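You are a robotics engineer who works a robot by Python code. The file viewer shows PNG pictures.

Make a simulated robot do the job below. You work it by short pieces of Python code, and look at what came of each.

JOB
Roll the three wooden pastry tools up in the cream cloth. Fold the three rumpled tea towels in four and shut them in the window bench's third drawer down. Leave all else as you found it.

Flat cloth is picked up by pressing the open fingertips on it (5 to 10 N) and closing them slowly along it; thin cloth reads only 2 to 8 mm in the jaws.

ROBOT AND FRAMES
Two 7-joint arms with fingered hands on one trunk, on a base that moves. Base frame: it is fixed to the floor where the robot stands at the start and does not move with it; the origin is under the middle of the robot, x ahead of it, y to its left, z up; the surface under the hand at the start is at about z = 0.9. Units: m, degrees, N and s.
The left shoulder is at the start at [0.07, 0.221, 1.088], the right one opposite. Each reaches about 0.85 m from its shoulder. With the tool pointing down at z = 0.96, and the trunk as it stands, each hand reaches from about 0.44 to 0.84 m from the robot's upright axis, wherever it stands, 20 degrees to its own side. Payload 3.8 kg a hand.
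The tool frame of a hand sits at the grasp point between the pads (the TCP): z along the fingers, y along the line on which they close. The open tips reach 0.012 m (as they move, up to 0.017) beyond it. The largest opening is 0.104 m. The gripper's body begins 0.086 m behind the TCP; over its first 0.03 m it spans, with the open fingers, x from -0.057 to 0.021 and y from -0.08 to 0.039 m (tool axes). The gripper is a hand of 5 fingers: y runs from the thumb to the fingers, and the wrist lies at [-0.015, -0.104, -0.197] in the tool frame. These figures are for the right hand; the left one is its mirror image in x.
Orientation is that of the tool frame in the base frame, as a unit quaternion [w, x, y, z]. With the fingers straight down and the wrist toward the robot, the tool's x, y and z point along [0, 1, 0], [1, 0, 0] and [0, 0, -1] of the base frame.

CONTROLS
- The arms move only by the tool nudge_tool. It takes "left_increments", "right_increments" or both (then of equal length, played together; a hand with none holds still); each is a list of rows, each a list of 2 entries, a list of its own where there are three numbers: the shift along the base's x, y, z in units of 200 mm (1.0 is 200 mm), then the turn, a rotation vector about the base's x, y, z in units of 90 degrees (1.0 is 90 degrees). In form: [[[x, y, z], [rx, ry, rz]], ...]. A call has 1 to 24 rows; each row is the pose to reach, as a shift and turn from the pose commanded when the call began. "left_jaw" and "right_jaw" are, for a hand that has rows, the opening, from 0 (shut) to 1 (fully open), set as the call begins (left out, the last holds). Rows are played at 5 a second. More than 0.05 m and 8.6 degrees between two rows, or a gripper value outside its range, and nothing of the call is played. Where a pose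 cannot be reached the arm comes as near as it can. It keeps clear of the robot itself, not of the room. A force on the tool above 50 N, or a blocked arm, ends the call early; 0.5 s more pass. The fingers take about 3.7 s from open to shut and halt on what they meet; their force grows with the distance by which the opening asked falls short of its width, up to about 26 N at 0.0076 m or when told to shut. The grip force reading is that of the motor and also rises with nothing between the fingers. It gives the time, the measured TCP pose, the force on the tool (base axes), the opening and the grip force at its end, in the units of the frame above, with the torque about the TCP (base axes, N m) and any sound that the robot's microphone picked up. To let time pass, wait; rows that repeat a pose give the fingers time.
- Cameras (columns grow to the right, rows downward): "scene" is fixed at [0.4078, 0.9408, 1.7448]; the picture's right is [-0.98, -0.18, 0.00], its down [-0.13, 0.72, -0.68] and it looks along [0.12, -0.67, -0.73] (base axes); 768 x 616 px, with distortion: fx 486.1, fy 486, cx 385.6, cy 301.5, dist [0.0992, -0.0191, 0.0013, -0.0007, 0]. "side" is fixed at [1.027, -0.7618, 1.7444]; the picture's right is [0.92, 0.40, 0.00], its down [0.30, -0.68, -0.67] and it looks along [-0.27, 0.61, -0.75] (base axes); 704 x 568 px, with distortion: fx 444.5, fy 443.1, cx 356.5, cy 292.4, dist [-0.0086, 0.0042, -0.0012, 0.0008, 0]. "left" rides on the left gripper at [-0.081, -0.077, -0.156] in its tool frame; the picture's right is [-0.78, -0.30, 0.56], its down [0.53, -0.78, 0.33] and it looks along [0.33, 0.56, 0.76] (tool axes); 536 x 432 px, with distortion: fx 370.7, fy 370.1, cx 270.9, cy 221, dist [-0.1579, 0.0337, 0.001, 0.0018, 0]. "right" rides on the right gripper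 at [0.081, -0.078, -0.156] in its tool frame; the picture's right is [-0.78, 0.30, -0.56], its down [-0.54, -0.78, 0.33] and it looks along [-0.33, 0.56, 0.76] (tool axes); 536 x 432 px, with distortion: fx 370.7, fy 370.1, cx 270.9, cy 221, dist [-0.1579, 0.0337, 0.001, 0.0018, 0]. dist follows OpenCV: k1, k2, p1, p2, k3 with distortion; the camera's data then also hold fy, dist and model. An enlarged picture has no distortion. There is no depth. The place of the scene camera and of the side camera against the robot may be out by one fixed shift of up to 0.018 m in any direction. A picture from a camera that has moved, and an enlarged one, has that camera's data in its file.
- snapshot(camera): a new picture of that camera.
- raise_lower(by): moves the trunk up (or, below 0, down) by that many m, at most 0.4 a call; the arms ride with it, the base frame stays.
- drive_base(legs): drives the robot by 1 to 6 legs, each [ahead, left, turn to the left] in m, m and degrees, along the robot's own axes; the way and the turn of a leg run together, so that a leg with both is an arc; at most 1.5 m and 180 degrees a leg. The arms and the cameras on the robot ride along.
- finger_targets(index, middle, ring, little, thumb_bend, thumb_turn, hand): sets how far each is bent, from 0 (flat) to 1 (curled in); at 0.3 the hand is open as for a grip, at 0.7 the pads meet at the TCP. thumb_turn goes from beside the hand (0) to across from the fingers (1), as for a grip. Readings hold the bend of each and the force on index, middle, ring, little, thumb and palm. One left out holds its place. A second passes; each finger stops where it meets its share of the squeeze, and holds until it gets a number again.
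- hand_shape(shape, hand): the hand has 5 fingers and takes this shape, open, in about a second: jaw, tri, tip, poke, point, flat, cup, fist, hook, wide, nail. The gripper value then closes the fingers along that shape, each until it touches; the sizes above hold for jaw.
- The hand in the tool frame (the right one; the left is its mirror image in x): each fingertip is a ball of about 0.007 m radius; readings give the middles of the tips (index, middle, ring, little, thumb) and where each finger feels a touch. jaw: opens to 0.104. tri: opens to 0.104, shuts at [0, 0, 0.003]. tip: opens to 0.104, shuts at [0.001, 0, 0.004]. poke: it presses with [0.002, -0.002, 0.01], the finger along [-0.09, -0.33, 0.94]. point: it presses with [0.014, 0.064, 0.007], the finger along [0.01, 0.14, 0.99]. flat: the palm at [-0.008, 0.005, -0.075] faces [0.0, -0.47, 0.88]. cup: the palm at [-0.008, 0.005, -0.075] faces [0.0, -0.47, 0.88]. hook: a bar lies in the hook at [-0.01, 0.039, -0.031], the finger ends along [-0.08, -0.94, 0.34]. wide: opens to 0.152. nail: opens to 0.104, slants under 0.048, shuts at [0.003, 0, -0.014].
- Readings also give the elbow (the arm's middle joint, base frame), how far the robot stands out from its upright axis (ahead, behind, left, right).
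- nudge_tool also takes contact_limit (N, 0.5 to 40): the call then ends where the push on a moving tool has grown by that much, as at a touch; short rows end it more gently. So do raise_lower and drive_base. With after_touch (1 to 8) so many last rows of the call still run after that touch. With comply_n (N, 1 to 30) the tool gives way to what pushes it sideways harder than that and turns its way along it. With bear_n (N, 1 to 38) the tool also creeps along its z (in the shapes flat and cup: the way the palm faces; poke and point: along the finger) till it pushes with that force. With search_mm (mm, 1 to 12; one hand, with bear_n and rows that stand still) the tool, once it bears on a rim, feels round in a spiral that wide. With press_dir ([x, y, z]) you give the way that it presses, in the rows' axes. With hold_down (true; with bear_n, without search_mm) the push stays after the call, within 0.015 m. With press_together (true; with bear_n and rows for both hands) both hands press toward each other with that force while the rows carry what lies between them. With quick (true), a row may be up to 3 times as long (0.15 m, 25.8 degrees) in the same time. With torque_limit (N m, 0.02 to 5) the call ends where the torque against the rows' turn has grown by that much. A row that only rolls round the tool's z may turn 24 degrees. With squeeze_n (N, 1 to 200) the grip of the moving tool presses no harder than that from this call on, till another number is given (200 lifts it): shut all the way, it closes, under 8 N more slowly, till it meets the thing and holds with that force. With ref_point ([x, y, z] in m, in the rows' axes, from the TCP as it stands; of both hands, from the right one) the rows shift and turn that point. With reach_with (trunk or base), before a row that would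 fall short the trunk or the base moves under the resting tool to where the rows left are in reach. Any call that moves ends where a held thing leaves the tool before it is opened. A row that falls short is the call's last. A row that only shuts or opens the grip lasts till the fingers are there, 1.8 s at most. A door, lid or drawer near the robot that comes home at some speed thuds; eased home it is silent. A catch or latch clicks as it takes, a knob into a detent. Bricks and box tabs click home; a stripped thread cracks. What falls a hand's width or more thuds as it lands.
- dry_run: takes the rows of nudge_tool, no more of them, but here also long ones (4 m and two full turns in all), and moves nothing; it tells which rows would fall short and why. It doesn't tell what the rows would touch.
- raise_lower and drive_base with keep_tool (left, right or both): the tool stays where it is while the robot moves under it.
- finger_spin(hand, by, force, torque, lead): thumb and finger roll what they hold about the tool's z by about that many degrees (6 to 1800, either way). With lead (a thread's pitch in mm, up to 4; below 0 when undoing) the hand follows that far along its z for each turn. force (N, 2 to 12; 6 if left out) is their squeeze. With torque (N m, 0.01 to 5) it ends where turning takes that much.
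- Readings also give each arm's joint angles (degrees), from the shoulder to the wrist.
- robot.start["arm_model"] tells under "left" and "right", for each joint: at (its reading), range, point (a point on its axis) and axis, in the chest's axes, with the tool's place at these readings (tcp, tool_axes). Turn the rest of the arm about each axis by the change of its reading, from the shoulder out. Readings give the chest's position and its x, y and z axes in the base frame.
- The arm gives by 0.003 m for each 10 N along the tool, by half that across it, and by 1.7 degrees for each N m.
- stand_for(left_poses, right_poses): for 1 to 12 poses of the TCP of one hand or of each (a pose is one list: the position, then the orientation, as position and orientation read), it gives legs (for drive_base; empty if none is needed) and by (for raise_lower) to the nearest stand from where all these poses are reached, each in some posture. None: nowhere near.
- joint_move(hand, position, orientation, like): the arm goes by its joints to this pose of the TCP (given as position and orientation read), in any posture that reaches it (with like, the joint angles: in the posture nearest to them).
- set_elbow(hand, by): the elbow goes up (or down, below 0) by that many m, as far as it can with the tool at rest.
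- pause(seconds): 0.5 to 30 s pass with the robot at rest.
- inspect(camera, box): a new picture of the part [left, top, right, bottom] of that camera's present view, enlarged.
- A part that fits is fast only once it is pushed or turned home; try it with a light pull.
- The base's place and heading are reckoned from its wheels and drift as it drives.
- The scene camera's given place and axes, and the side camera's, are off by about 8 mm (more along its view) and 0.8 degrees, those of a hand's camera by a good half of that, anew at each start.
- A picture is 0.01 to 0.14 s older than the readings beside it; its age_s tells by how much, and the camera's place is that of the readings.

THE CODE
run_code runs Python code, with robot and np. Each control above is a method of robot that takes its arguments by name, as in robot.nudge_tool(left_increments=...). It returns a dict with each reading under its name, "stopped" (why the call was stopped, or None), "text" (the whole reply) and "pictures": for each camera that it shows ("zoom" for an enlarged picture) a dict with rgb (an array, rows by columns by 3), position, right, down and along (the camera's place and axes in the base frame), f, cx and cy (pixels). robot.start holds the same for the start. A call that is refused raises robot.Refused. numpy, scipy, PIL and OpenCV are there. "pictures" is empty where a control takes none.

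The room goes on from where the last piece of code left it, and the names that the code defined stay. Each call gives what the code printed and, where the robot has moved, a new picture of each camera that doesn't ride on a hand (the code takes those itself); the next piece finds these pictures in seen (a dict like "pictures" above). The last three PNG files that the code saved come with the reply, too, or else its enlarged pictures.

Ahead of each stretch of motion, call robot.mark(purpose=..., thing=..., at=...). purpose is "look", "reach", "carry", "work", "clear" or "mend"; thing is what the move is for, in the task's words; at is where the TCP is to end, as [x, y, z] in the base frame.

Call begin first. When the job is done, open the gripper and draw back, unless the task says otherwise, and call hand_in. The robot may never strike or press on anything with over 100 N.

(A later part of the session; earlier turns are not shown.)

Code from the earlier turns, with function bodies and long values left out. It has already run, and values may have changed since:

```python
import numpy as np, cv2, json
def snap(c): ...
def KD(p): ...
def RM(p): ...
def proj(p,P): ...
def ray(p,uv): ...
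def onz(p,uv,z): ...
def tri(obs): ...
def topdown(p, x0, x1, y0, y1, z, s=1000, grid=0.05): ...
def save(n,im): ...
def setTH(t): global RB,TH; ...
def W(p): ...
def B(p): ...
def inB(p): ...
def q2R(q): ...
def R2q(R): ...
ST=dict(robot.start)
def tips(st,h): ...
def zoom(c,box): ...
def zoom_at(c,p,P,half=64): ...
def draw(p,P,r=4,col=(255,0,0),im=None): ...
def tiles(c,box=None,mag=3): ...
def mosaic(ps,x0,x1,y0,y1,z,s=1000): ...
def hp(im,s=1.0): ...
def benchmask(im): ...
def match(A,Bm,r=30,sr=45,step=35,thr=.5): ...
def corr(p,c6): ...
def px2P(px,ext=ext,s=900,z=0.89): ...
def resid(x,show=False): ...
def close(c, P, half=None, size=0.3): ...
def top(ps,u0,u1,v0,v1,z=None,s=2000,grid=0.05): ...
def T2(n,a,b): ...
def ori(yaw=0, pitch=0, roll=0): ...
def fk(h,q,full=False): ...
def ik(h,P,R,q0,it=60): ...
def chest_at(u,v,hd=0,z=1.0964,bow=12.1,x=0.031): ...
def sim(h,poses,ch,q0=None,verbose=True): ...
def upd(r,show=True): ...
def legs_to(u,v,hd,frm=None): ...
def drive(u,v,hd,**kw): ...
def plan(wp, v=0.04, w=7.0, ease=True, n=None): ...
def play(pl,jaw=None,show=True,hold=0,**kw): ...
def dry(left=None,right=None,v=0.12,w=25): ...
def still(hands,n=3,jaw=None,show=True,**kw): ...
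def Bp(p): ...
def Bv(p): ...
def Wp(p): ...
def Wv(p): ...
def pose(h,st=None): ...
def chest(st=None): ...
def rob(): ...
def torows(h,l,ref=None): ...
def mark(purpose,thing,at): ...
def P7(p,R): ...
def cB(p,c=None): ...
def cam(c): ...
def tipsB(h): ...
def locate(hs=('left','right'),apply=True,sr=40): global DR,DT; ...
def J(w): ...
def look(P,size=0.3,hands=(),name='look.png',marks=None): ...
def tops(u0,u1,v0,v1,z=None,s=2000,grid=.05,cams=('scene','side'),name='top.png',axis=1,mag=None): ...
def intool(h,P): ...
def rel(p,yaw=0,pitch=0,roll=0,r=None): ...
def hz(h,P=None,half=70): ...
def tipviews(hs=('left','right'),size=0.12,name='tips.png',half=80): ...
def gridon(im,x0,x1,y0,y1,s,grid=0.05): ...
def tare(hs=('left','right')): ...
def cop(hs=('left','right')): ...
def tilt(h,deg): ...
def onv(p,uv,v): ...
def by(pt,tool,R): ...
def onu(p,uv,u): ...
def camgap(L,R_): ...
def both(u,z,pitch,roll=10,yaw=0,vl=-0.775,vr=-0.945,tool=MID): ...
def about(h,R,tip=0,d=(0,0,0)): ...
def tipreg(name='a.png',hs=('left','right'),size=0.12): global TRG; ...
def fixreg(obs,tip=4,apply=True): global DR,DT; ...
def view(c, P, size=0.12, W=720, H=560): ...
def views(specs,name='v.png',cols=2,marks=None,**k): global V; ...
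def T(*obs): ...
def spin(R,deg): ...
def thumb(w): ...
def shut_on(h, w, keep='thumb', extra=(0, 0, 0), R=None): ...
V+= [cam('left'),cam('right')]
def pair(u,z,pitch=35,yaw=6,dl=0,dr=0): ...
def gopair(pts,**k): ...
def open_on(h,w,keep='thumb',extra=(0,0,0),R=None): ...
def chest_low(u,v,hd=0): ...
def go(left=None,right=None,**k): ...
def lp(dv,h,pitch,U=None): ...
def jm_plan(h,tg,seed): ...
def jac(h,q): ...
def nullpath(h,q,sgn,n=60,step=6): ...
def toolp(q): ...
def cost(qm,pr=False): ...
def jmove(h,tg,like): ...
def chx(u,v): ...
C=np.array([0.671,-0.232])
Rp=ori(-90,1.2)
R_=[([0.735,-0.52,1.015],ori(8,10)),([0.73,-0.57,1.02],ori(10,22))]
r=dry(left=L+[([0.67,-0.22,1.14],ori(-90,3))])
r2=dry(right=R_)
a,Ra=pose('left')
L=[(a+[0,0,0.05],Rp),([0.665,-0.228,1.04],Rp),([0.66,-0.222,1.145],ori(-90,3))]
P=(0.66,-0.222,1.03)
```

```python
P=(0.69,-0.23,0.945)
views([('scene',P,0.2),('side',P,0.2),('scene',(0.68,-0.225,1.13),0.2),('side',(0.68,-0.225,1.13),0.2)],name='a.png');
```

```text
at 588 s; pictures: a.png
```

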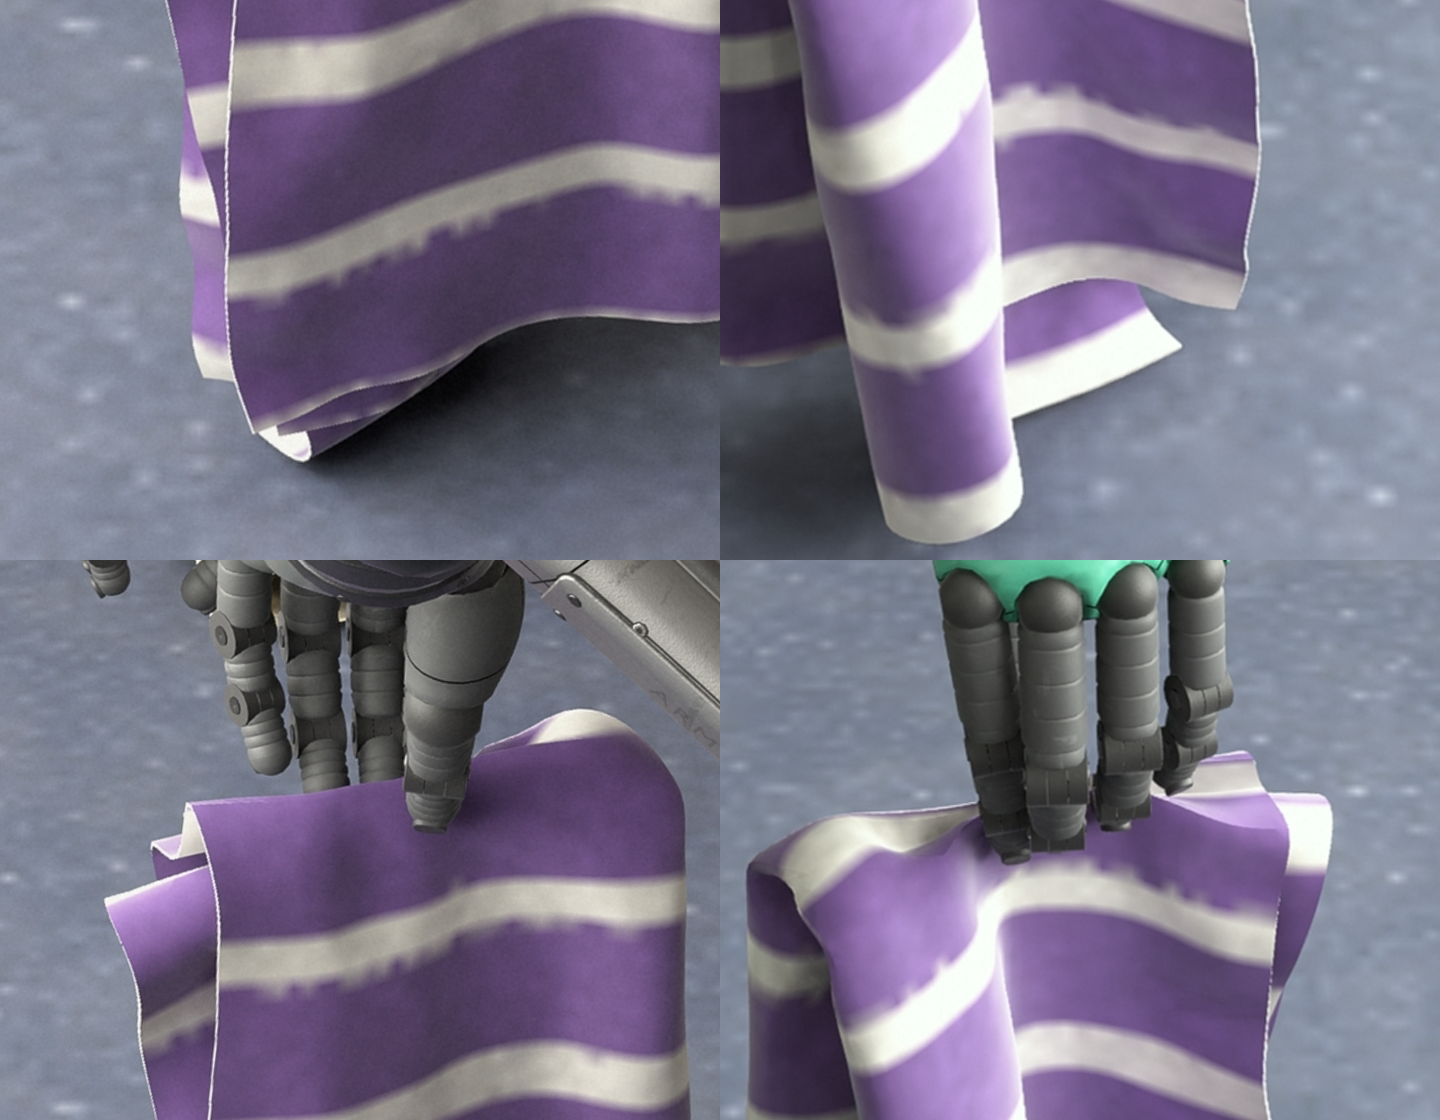

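```python
L=[([0.652,-0.18,1.125],Rp),([0.642,-0.135,1.097],Rp),([0.635,-0.095,1.07],Rp)]
RRq=ori(72,-5)
R_=[([0.70,-0.46,1.01],ori(38,8)),([0.655,-0.33,0.985],RRq)]
sim('right',R_+[([0.65,-0.225,0.914],RRq),([0.65,-0.57,0.914],RRq)],chest())
sim('left',L+[([0.63,-0.36,0.914],Rp)],chest())
r=dry(left=L,right=R_)
if 'every row' in r['text']:
    mark('mend','purple tea towel',L[-1][0])
    go(left=L,right=R_,v=0.02)
    P=(0.64,-0.17,0.95)
    views([('scene',P,0.35),('side',P,0.35),('right',(0.64,-0.19,0.92),0.25),('left',(0.635,-0.11,0.95),0.3)],name='a.png');
```

```text
right [ 0.7  -0.46  1.01] [ 47.  34. -25.  94.  58. -75. -11.] err 0.000 worst 0.000 elbow [ 0.33 -0.66  1.05]
right [ 0.655 -0.33   0.985] [ 60.  19. -40.  81.  66. -88. -31.] err 0.000 worst 0.000 elbow [ 0.39 -0.59  1.07]
right [ 0.65  -0.225  0.914] [ 58.   6. -49.  70.  57. -77. -29.] err 0.000 worst 0.000 elbow [ 0.39 -0.52  1.06]
right [ 0.65  -0.57   0.914] [ 48.  42. -30.  75.  79. -86. -59.] err 0.000 worst 0.000 elbow [ 0.31 -0.69  1.07]
left [ 0.652 -0.18   1.125] [ 82.  31. -49.  73.  98. -95. -48.] err 0.000 worst 0.000 elbow [0.41 0.06 1.17]
left [ 0.642 -0.135  1.097] [ 81.  41. -55.  78. 105. -91. -52.] err 0.000 worst 0.000 elbow [0.38 0.11 1.17]
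left [ 0.635 -0.095  1.07 ] [ 79.  47. -58.  80. 109. -88. -58.] err 0.000 worst 0.000 elbow [0.36 0.13 1.17]
left [ 0.63  -0.36   0.914] [ 71.  15. -72.  69.  91. -64. -46.] err 0.000 worst 0.000 elbow [ 0.41 -0.02  1.11]
dry: every row is in reach
left fingertips at the last pose, as now bent (base frame): [[0.653, 0.126, 1.066], [0.663, 0.134, 1.066], [0.676, 0.144, 1.069], [0.691, 0.15, 1.082], [0.646, 0.141, 1.07]]
right fingertips at the last pose, as now bent (base frame): [[0.746, -0.057, 0.98], [0.763, -0.055, 0.979], [0.78, -0.054, 0.983], [0.795, -0.051, 0.995], [0.754, -0.093, 0.984]]
t 591.3 stopped: None | rob [ 0.112 -0.281 -0.26 ] chest [ 0.103 -0.284  1.216]
  left [ 0.6349 -0.0949  1.0702] ypr [-89.8   1.5  -0.2] F [ 0.4 -0.6  0.1] w 0.0044 g 23.7 [0.0, 0.0, 0.0, 0.1, 0.0, 0.0] [64, 36, -31, 80, 91, -102, -55]
  right [ 0.6549 -0.3297  0.9851] ypr [71.9 -4.9  0.1] F [-0.2 -0.1  0.2] w 0.0229 g 0.0 [0.1, 0.0, 0.1, 0.0, 0.0, 0.0] [59, 19, -40, 81, 65, -88, -31]
at 592 s; pictures: scene, side, a.png
```

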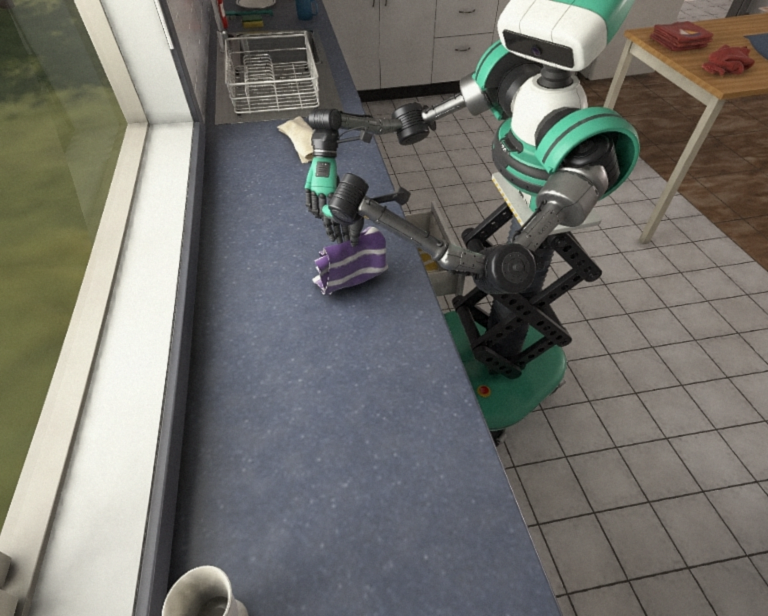

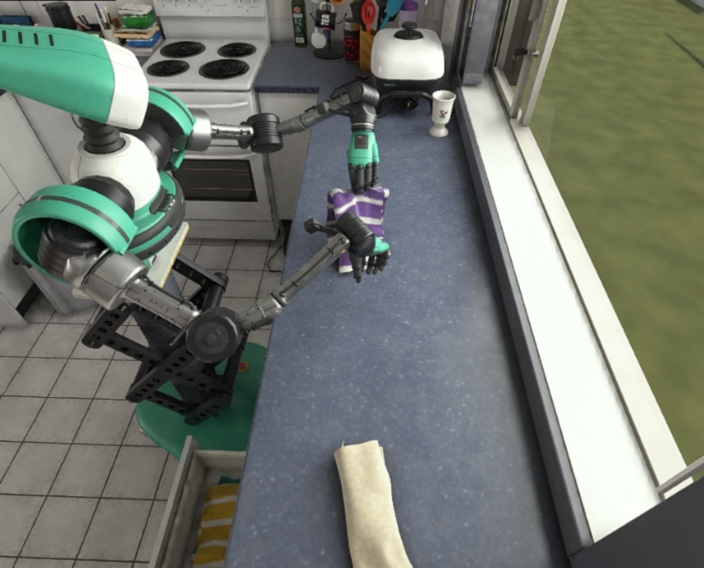

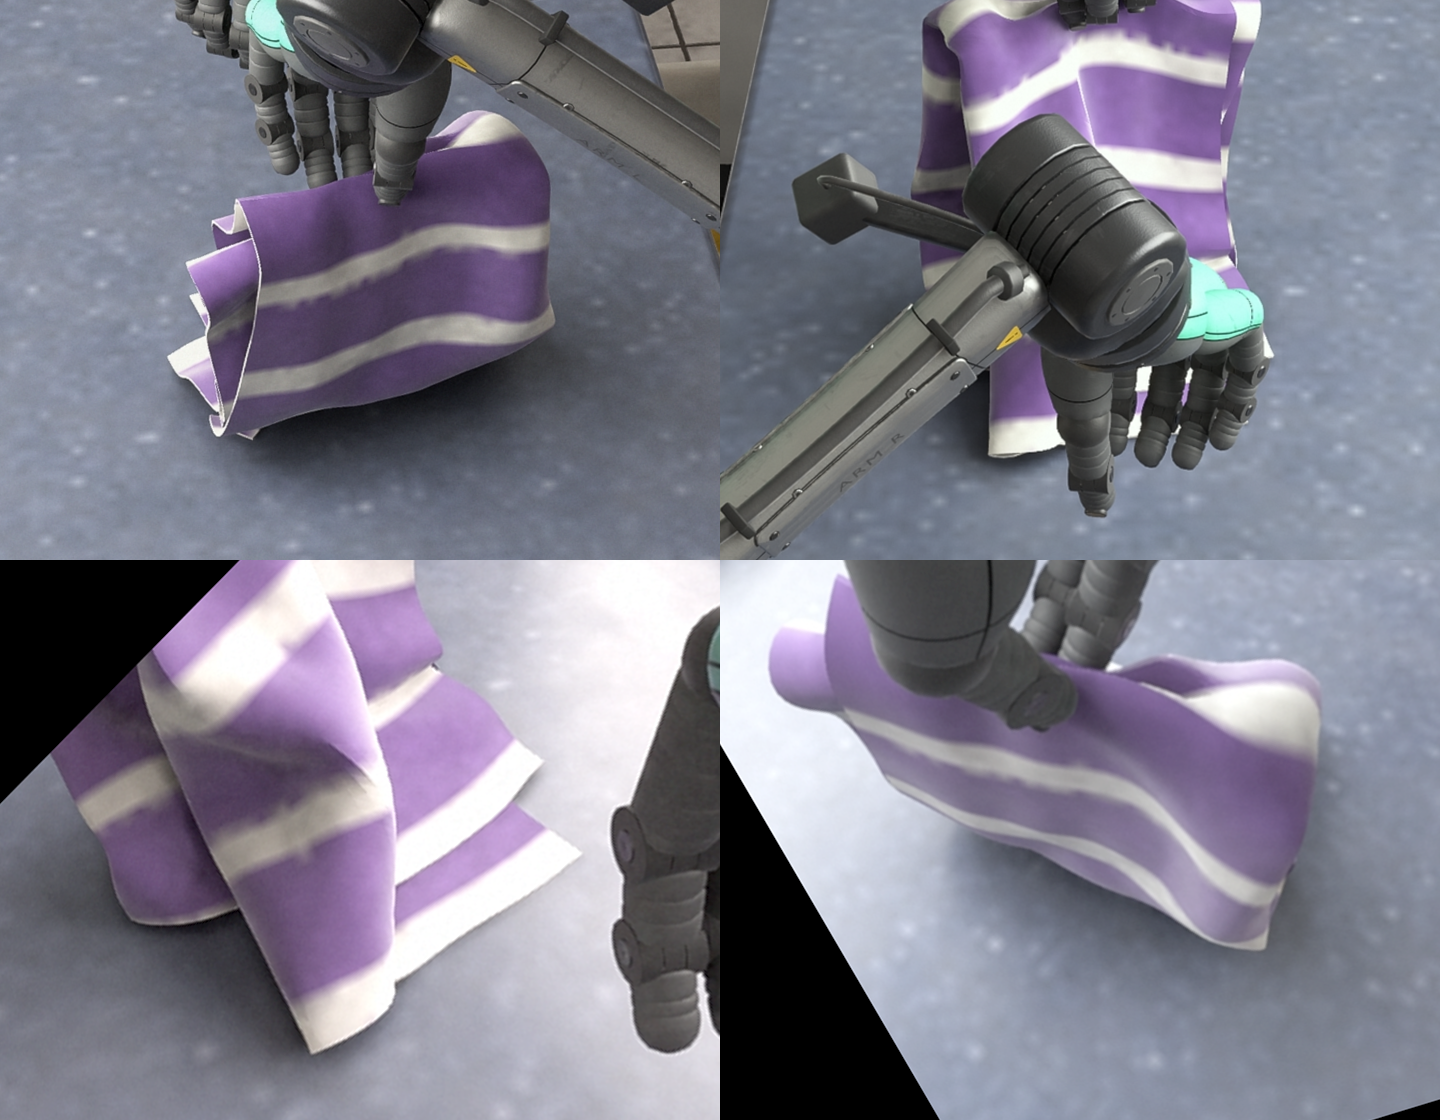

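```python
for nm,xy in dict(foldend=(312,1052),foldend2=(393,1005),innerfar=(581,853),outerfar=(542,762),outerband=(398,884),innerband=(398,982),leftfoot=(140,922),outer_stripe_far=(440,672),outer_stripe_mid=(378,725)).items():
    print(nm,onz(V[2],(xy[0],xy[1]-560),0.907).round(3))
T((2,312,1052),(1,989,456)); T((2,581,853),(1,1273,357))
```

```text
foldend [[ 0.595 -0.25   0.907]]
foldend2 [[ 0.624 -0.246  0.907]]
innerfar [[ 0.714 -0.22   0.907]]
outerfar [[ 0.729 -0.174  0.907]]
outerband [[ 0.648 -0.204  0.907]]
innerband [[ 0.63  -0.24   0.907]]
leftfoot [[ 0.562 -0.181  0.907]]
outer_stripe_far [[ 0.72  -0.105  0.907]]
outer_stripe_mid [[ 0.68  -0.125  0.907]]
[ 0.5976 -0.247   0.9034] [0.0021 0.0021]
[ 0.7263 -0.206   0.9135] [0.018 0.018]
at 592 s; pictures: none, as the robot has not moved
```

```python
RRq=ori(85,-5); iR=np.array(ST['right_fingertips'][0])
pr=by((0.664,-0.182,0.914),iR,RRq)
R_=[by((0.66,-0.235,0.955),iR,ori(81,-5)),by((0.664,-0.187,0.925),iR,RRq),pr]
r=dry(right=R_)
if 'every row' in r['text']:
    mark('mend','purple tea towel',pr[0])
    go(right=R_,v=0.018)
    still(['right'],n=4,bear_n=5,press_dir=[0,0,-1])
    t=tipsB('right'); print(t.round(4))
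    views([('right',t[0],0.2),('side',t[0],0.25)],name='a.png');
```

```text
dry: every row is in reach
right fingertips at the last pose, as now bent (base frame): [[0.708, 0.067, 0.914], [0.724, 0.073, 0.914], [0.741, 0.077, 0.917], [0.754, 0.084, 0.93], [0.724, 0.034, 0.918]]
t 594.3 stopped: None | rob [ 0.112 -0.281 -0.26 ] chest [ 0.103 -0.284  1.216]
  left [ 0.635  -0.0947  1.0694] ypr [-89.8   1.5  -0.2] F [ 0.2 -0.5 -0.1] w 0.0044 g 24.8 [0.0, 0.0, 0.0, 0.0, 0.1, 0.0] [64, 36, -31, 80, 91, -102, -55]
  right [ 0.6689 -0.2     0.9196] ypr [85.1 -5.3 -0.3] F [-0.1  0.1  0.3] w 0.0229 g 0.1 [0.0, 0.0, 0.1, 0.1, 0.0, 0.0] [67, -1, -52, 52, 67, -77, -47]
t 595.6 stopped: None | rob [ 0.112 -0.281 -0.26 ] chest [ 0.102 -0.284  1.216]
  left [ 0.6345 -0.0946  1.0699] ypr [-89.8   1.5  -0.2] F [ 0.4 -0.4 -0.3] w 0.0044 g 24.8 [0.0, 0.0, 0.1, 0.1, 0.0, 0.1] [64, 36, -31, 80, 91, -102, -55]
  right [ 0.6688 -0.1991  0.9152] ypr [85.1 -5.  -0.4] F [0.1 0.7 6.3] w 0.0207 g 0.0 [0.0, 0.1, 0.1, 0.1, 0.0, 0.1] [67, -1, -52, 51, 67, -76, -47]
[[ 0.6646 -0.1815  0.9097]
 [ 0.681  -0.1819  0.909 ]
 [ 0.698  -0.1838  0.9131]
 [ 0.7138 -0.182   0.9265]
 [ 0.6673 -0.2182  0.914 ]]
at 596 s; pictures: scene, side, a.png
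```

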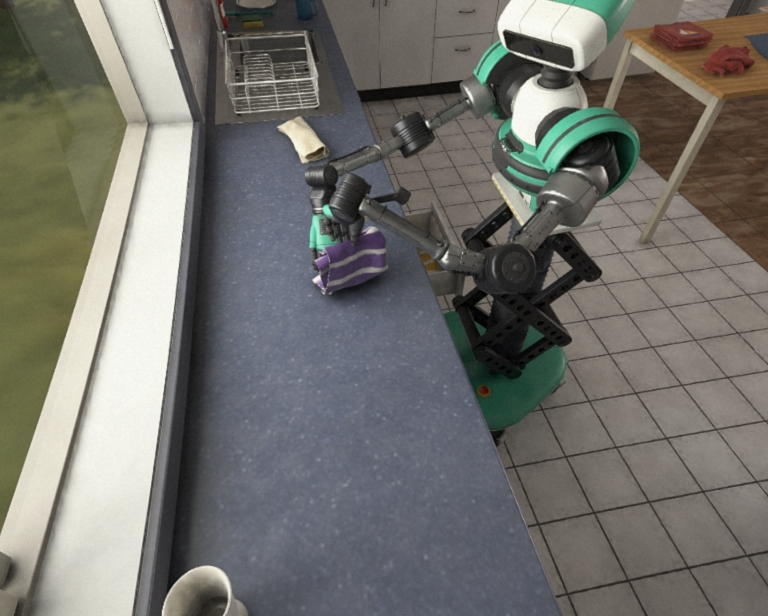

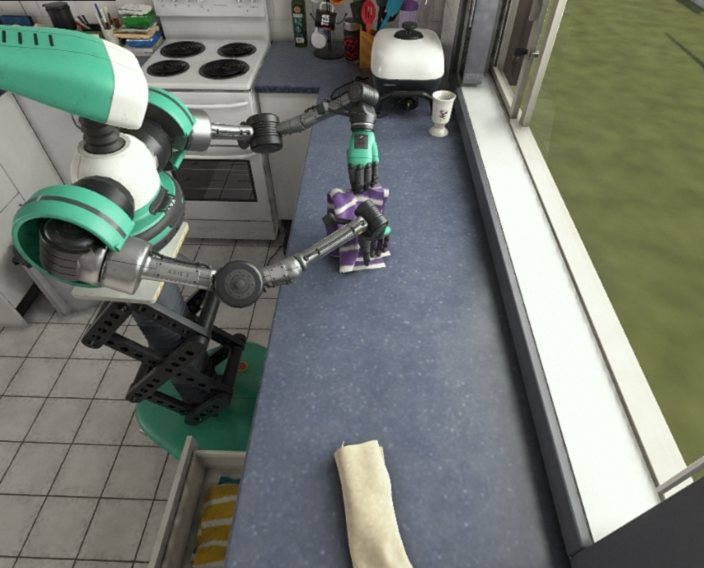

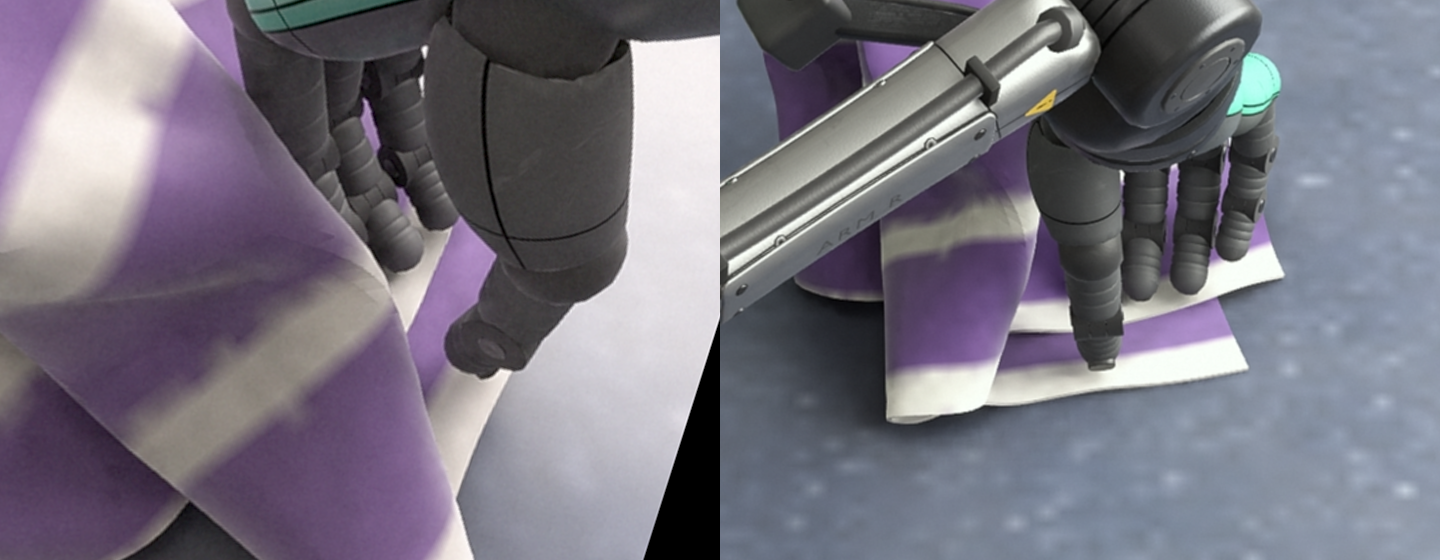

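```python
b,Rb=pose('right'); t0=tipsB('right')[0]
lv=[(0.662,-0.135,1.07),(0.668,-0.215,1.06),(0.668,-0.28,1.02),(0.668,-0.337,0.965),(0.668,-0.367,0.923)]
L=[(p_,Rp) for p_ in lv]; R_=[]
for u_,v_,z_ in lv:
    h=z_-0.004-0.905; dv=np.sqrt(0.183**2-h*h-0.03**2)
    R_.append((b+[u_+0.03-t0[0],v_-dv-t0[1],0],Rb))
r=dry(left=L,right=R_)
if 'every row' in r['text']:
    mark('mend','purple tea towel',L[-1][0])
    go(left=L,right=R_,v=0.018)
    tops(0.52,0.84,-0.66,-0.09,s=1450,name='b.png');
    P=(0.67,-0.37,0.92)
    views([('scene',P,0.45),('side',P,0.45),('left',(0.66,-0.36,0.91),0.3),('right',(0.66,-0.5,0.91),0.3)],name='a.png');
```

```text
dry: every row is in reach
left fingertips at the last pose, as now bent (base frame): [[0.783, -0.116, 0.919], [0.792, -0.108, 0.919], [0.805, -0.098, 0.922], [0.821, -0.093, 0.935], [0.776, -0.101, 0.923]]
right fingertips at the last pose, as now bent (base frame): [[0.872, -0.263, 0.906], [0.888, -0.257, 0.906], [0.904, -0.252, 0.909], [0.917, -0.245, 0.922], [0.887, -0.295, 0.91]]
t 601.5 stopped: None | rob [ 0.111 -0.281 -0.26 ] chest [ 0.102 -0.284  1.216]
  left [ 0.6681 -0.3668  0.9225] ypr [-90.1   1.1   0.1] F [ 0.6 -0.4  1.2] w 0.0044 g 23.5 [0.0, 0.0, 0.0, 0.0, 0.1, 0.0] [65, 2, -49, 53, 73, -76, -55]
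  right [ 0.702  -0.5655  0.9142] ypr [85.  -4.9 -0.2] F [-0.3  0.8  5.5] w 0.0215 g 0.1 [0.0, 0.0, 0.0, 0.0, 0.1, 0.0] [66, 31, -40, 46, 81, -91, -82]
at 602 s; pictures: scene, side, b.png, a.png
```

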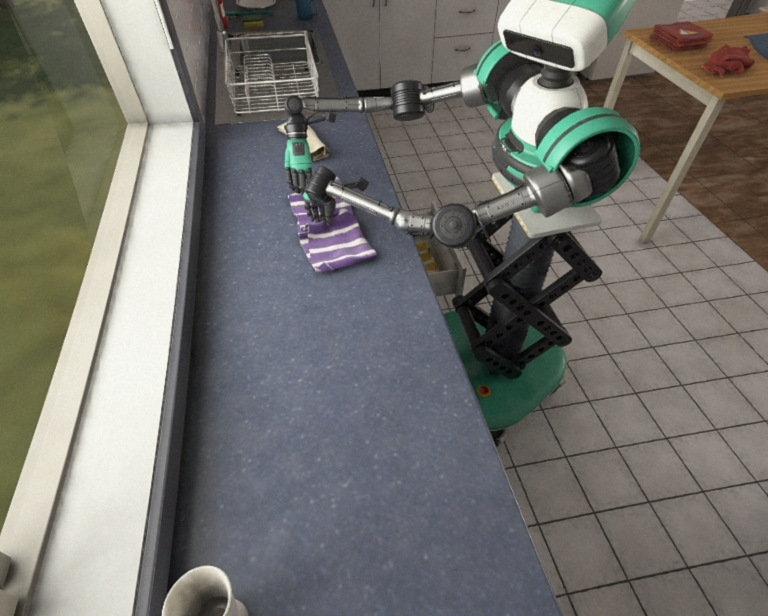

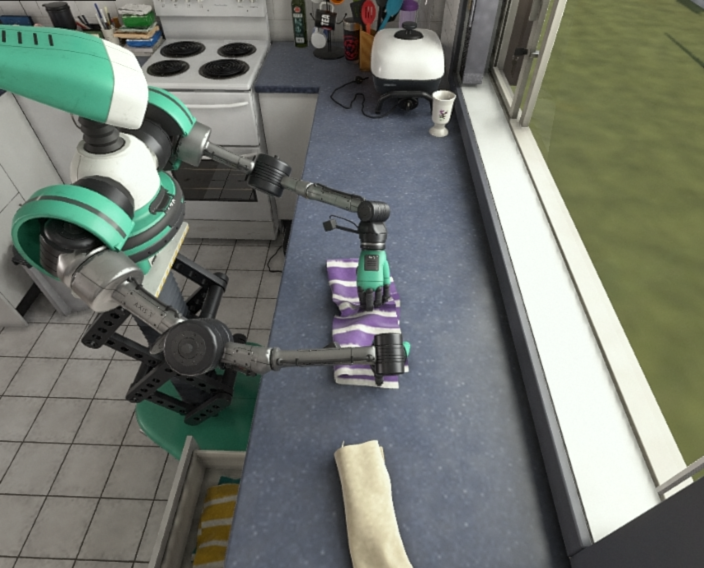

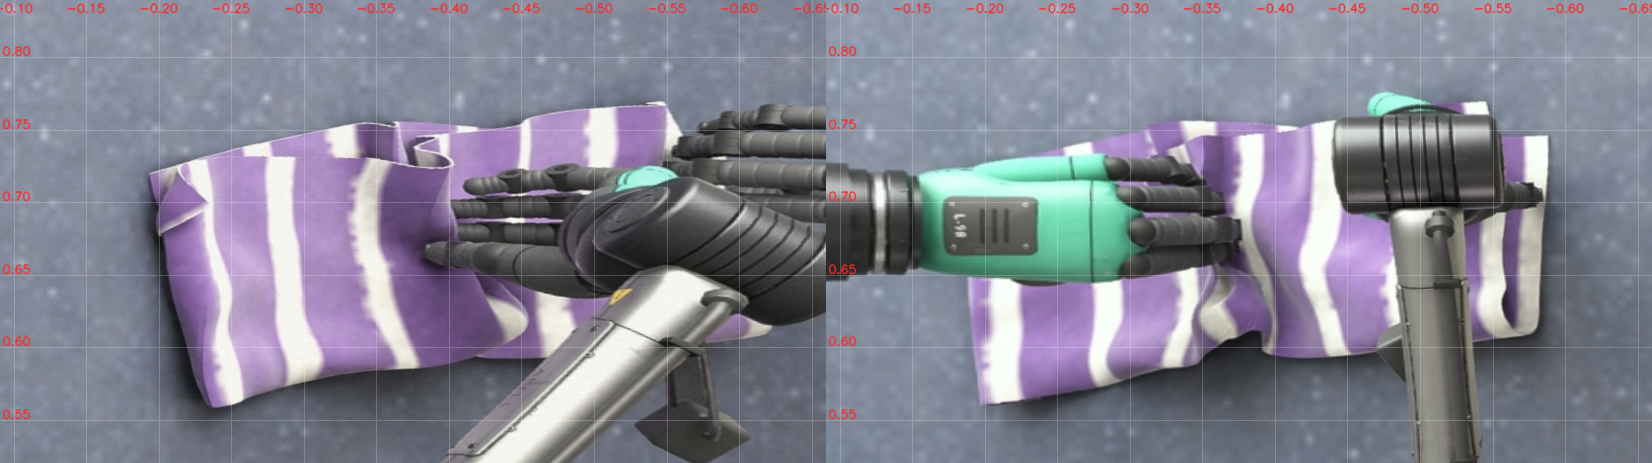

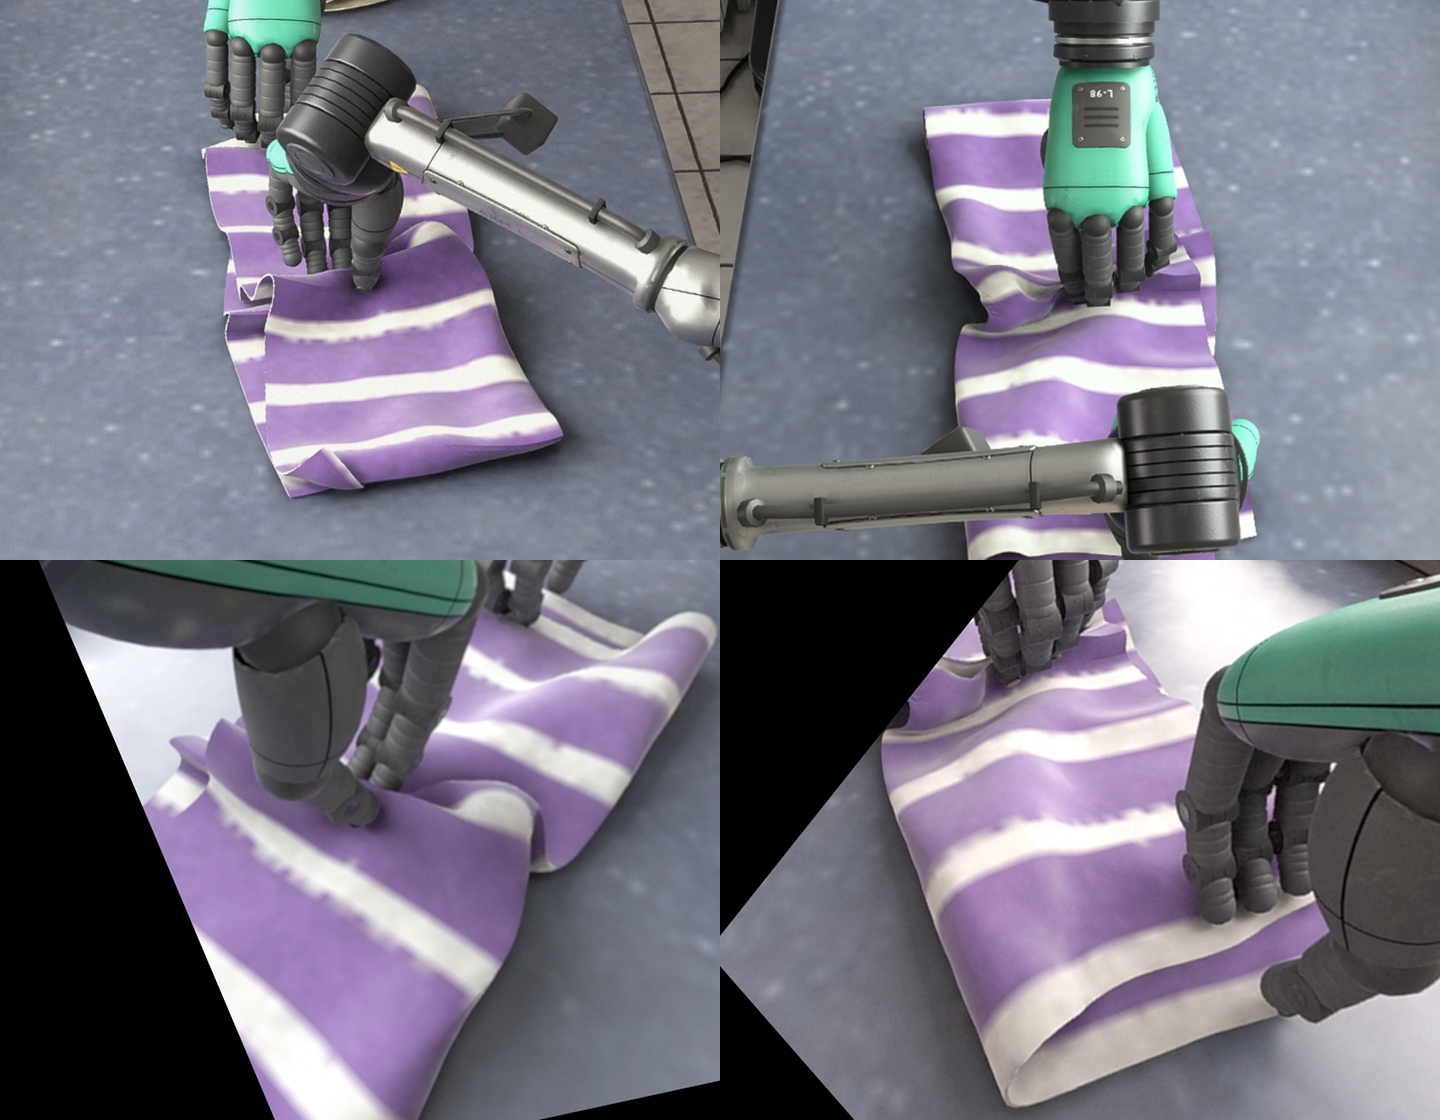

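```python
R8=ori(-90,9)
tL=np.array(ST['left_fingertips'][4]); th=tipsB('left')[4]; print(th)
mark('mend','purple tea towel',(0.668,-0.40,0.92))
go(left=[by((th[0],th[1],0.913),tL,R8)],v=0.004)
still(['left'],n=3,bear_n=5,press_dir=[0,0,-1])
th=tipsB('left')[4]; print(tipsB('left').round(4)[[0,1,4]])
b,Rb=pose('right')
l=by(th+[0,0,0.0],np.array([0,-0.046,0.003]),R8)
go(left=[l],right=[(b+[0,-0.06,0],Rb)],jaw={'left':J(0.076)},n=13,ease=False,hold=1)
print(tipsB('left').round(4)[[0,1,4]])
tops(0.52,0.84,-0.70,-0.13,s=1450,name='b.png');
P=(0.67,-0.40,0.92)
views([('scene',P,0.45),('side',P,0.45),('left',(0.66,-0.40,0.91),0.3),('right',(0.66,-0.56,0.91),0.3)],name='a.png');
```

```text
[ 0.66628764 -0.36406175  0.92234459]
t 602.8 stopped: None | rob [ 0.112 -0.281 -0.26 ] chest [ 0.102 -0.284  1.216]
  left [ 0.668  -0.3666  0.9139] ypr [-90.1   9.   -0. ] F [ 0.3 -0.2  1.4] w 0.0044 g 24.0 [0.0, 0.0, 0.0, 0.0, 0.1, 0.0] [61, 4, -45, 54, 77, -73, -60]
  right [ 0.7021 -0.5658  0.9142] ypr [85.  -4.9 -0.2] F [0.2 0.7 5.3] w 0.0217 g 0.0 [0.0, 0.1, 0.0, 0.0, 0.0, 0.0] [66, 31, -40, 45, 81, -91, -82]
t 603.7 stopped: None | rob [ 0.112 -0.281 -0.26 ] chest [ 0.102 -0.284  1.216]
  left [ 0.6685 -0.3666  0.9125] ypr [-90.1   9.   -0. ] F [ 0.5 -0.3  3.7] w 0.0046 g 24.4 [0.1, 0.0, 0.1, 0.0, 0.1, 0.0] [61, 3, -45, 54, 77, -73, -60]
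  right [ 0.7021 -0.5658  0.9142] ypr [85.  -4.9 -0.2] F [0.2 0.6 5.1] w 0.0217 g 0.1 [0.1, 0.0, 0.1, 0.0, 0.1, 0.0] [66, 31, -40, 45, 81, -91, -82]
[[ 0.6672 -0.38    0.9114]
 [ 0.68   -0.3739  0.9104]
 [ 0.6667 -0.3639  0.912 ]]
t 606.9 stopped: None | rob [ 0.112 -0.281 -0.26 ] chest [ 0.102 -0.284  1.216]
  left [ 0.6667 -0.4091  0.9206] ypr [-90.1   9.   -0. ] F [ 0.1 -0.3  0.3] w 0.0742 g 0.0 [0.1, 0.0, 0.0, 0.0, 0.0, 0.1] [65, -2, -50, 48, 79, -69, -59]
  right [ 0.7025 -0.6247  0.915 ] ypr [85.  -4.9 -0.2] F [0.  1.6 5.4] w 0.0198 g 0.0 [0.0, 0.0, 0.1, 0.0, 0.0, 0.0] [71, 31, -39, 32, 80, -93, -93]
[[ 0.6606 -0.4551  0.9236]
 [ 0.6774 -0.454   0.9235]
 [ 0.6676 -0.3641  0.9103]]
at 607 s; pictures: scene, side, b.png, a.png
```

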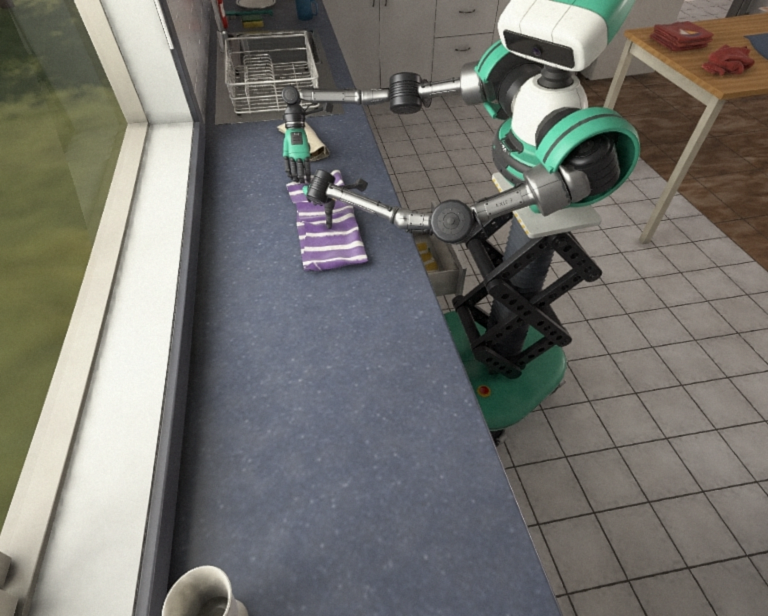

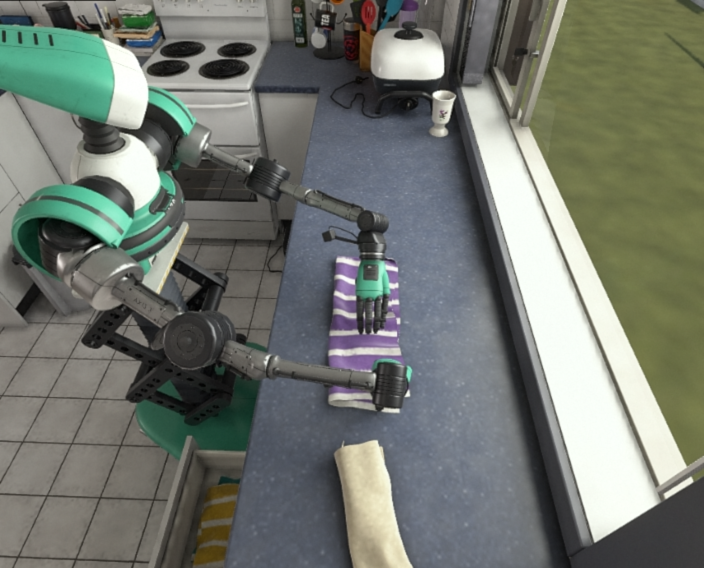

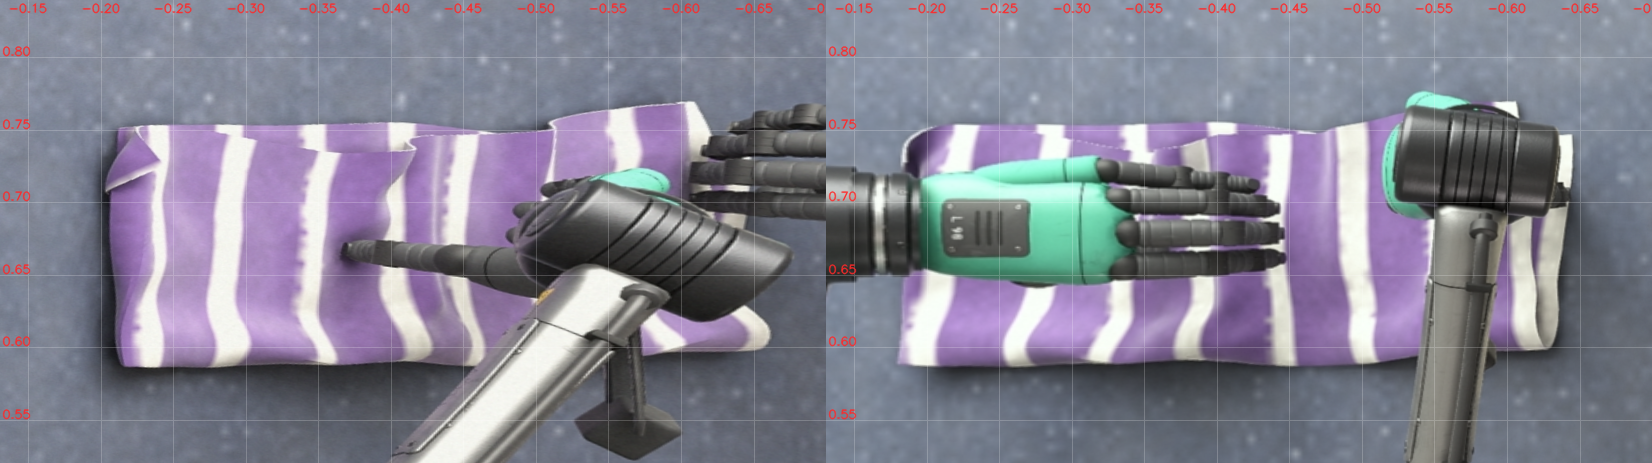

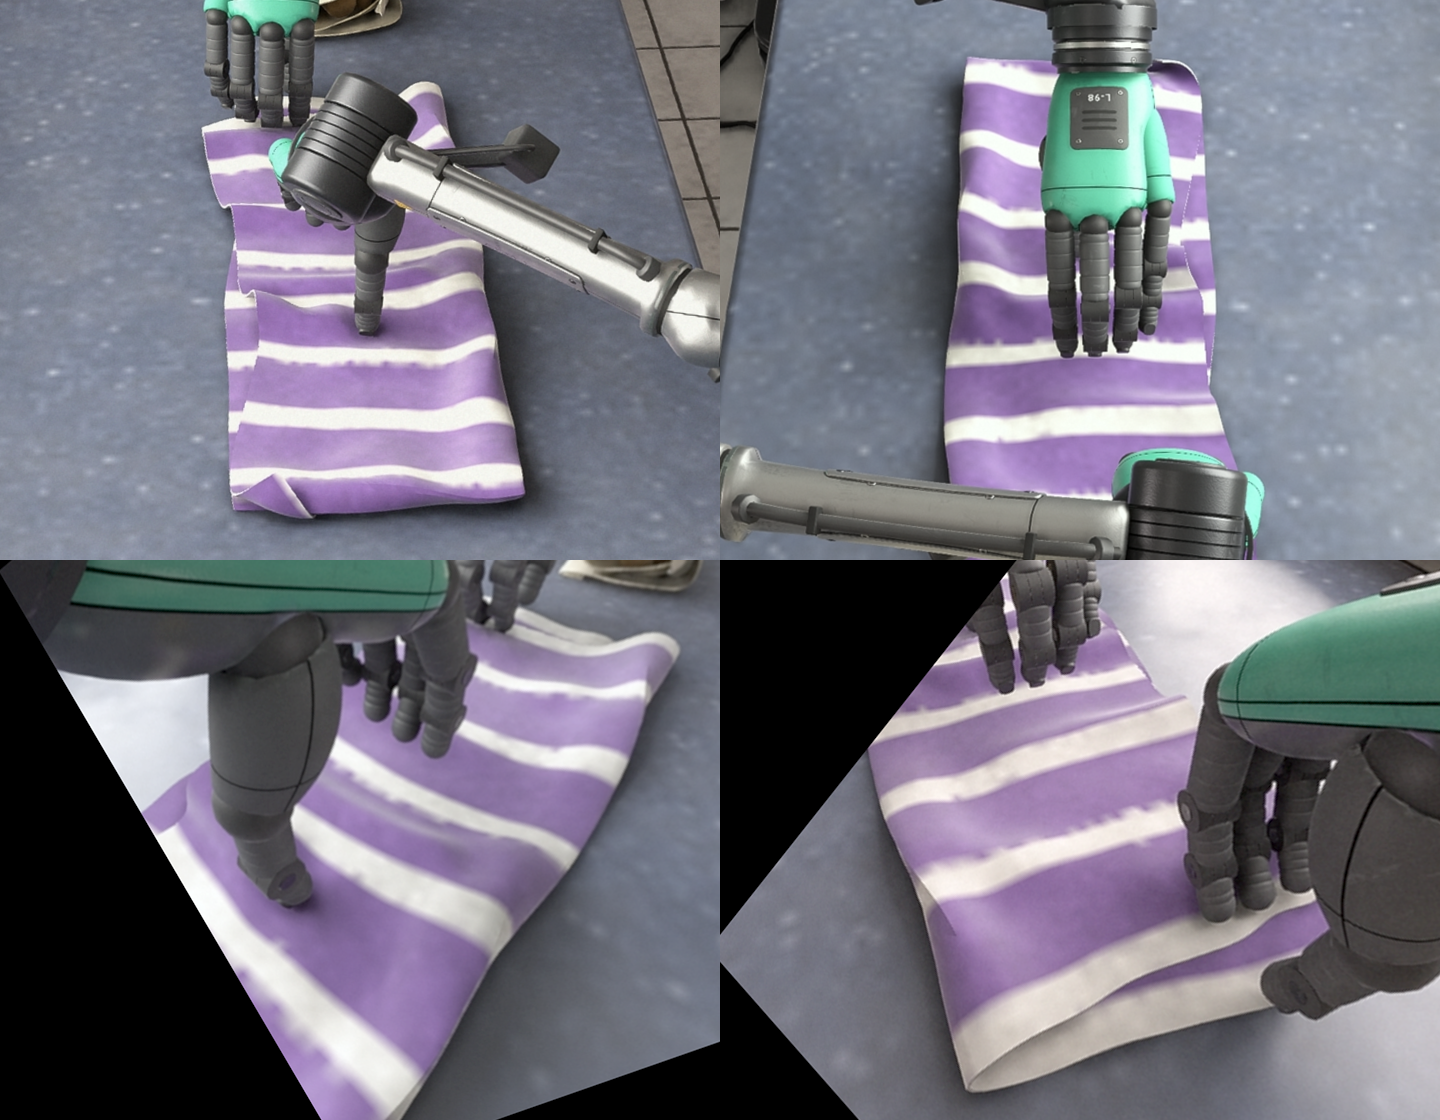

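```python
still(['left'],n=3,bear_n=6,press_dir=[0,0,-1])
b,Rb=pose('right')
go(right=[(b+[-0.018,-0.031,0],Rb)],v=0.007,bear_n=4,press_dir=[0,0,-1])
tops(0.52,0.84,-0.70,-0.13,s=1450,name='b.png');
P=(0.67,-0.42,0.92)
views([('scene',P,0.3),('side',P,0.3),('left',(0.66,-0.40,0.91),0.3),('right',(0.66,-0.58,0.91),0.3)],name='a.png');
```

```text
t 608.0 stopped: None | rob [ 0.112 -0.281 -0.26 ] chest [ 0.102 -0.284  1.216]
  left [ 0.6668 -0.4095  0.9191] ypr [-90.1   8.7   0.1] F [-0.2 -1.   5.4] w 0.078 g 0.1 [0.1, 0.1, 0.0, 0.1, 0.0, 0.0] [65, -2, -50, 48, 79, -69, -59]
  right [ 0.7019 -0.6251  0.9143] ypr [85.  -5.  -0.2] F [0.5 1.3 3.6] w 0.0224 g 0.1 [0.0, 0.0, 0.0, 0.0, 0.0, 0.0] [71, 31, -40, 32, 80, -93, -93]
t 610.2 stopped: None | rob [ 0.112 -0.281 -0.26 ] chest [ 0.102 -0.284  1.216]
  left [ 0.6666 -0.4095  0.9186] ypr [-90.1   8.8   0.1] F [ 0.1 -1.4  5.7] w 0.0747 g 0.0 [0.1, 0.0, 0.0, 0.0, 0.0, 0.0] [65, -2, -50, 48, 79, -69, -59]
  right [ 0.6845 -0.6557  0.9147] ypr [85.  -4.9 -0.2] F [0.8 2.5 3.7] w 0.0225 g 0.0 [0.1, 0.0, 0.0, 0.0, 0.0, 0.1] [68, 36, -38, 37, 81, -95, -93]
at 610 s; pictures: scene, side, b.png, a.png
```

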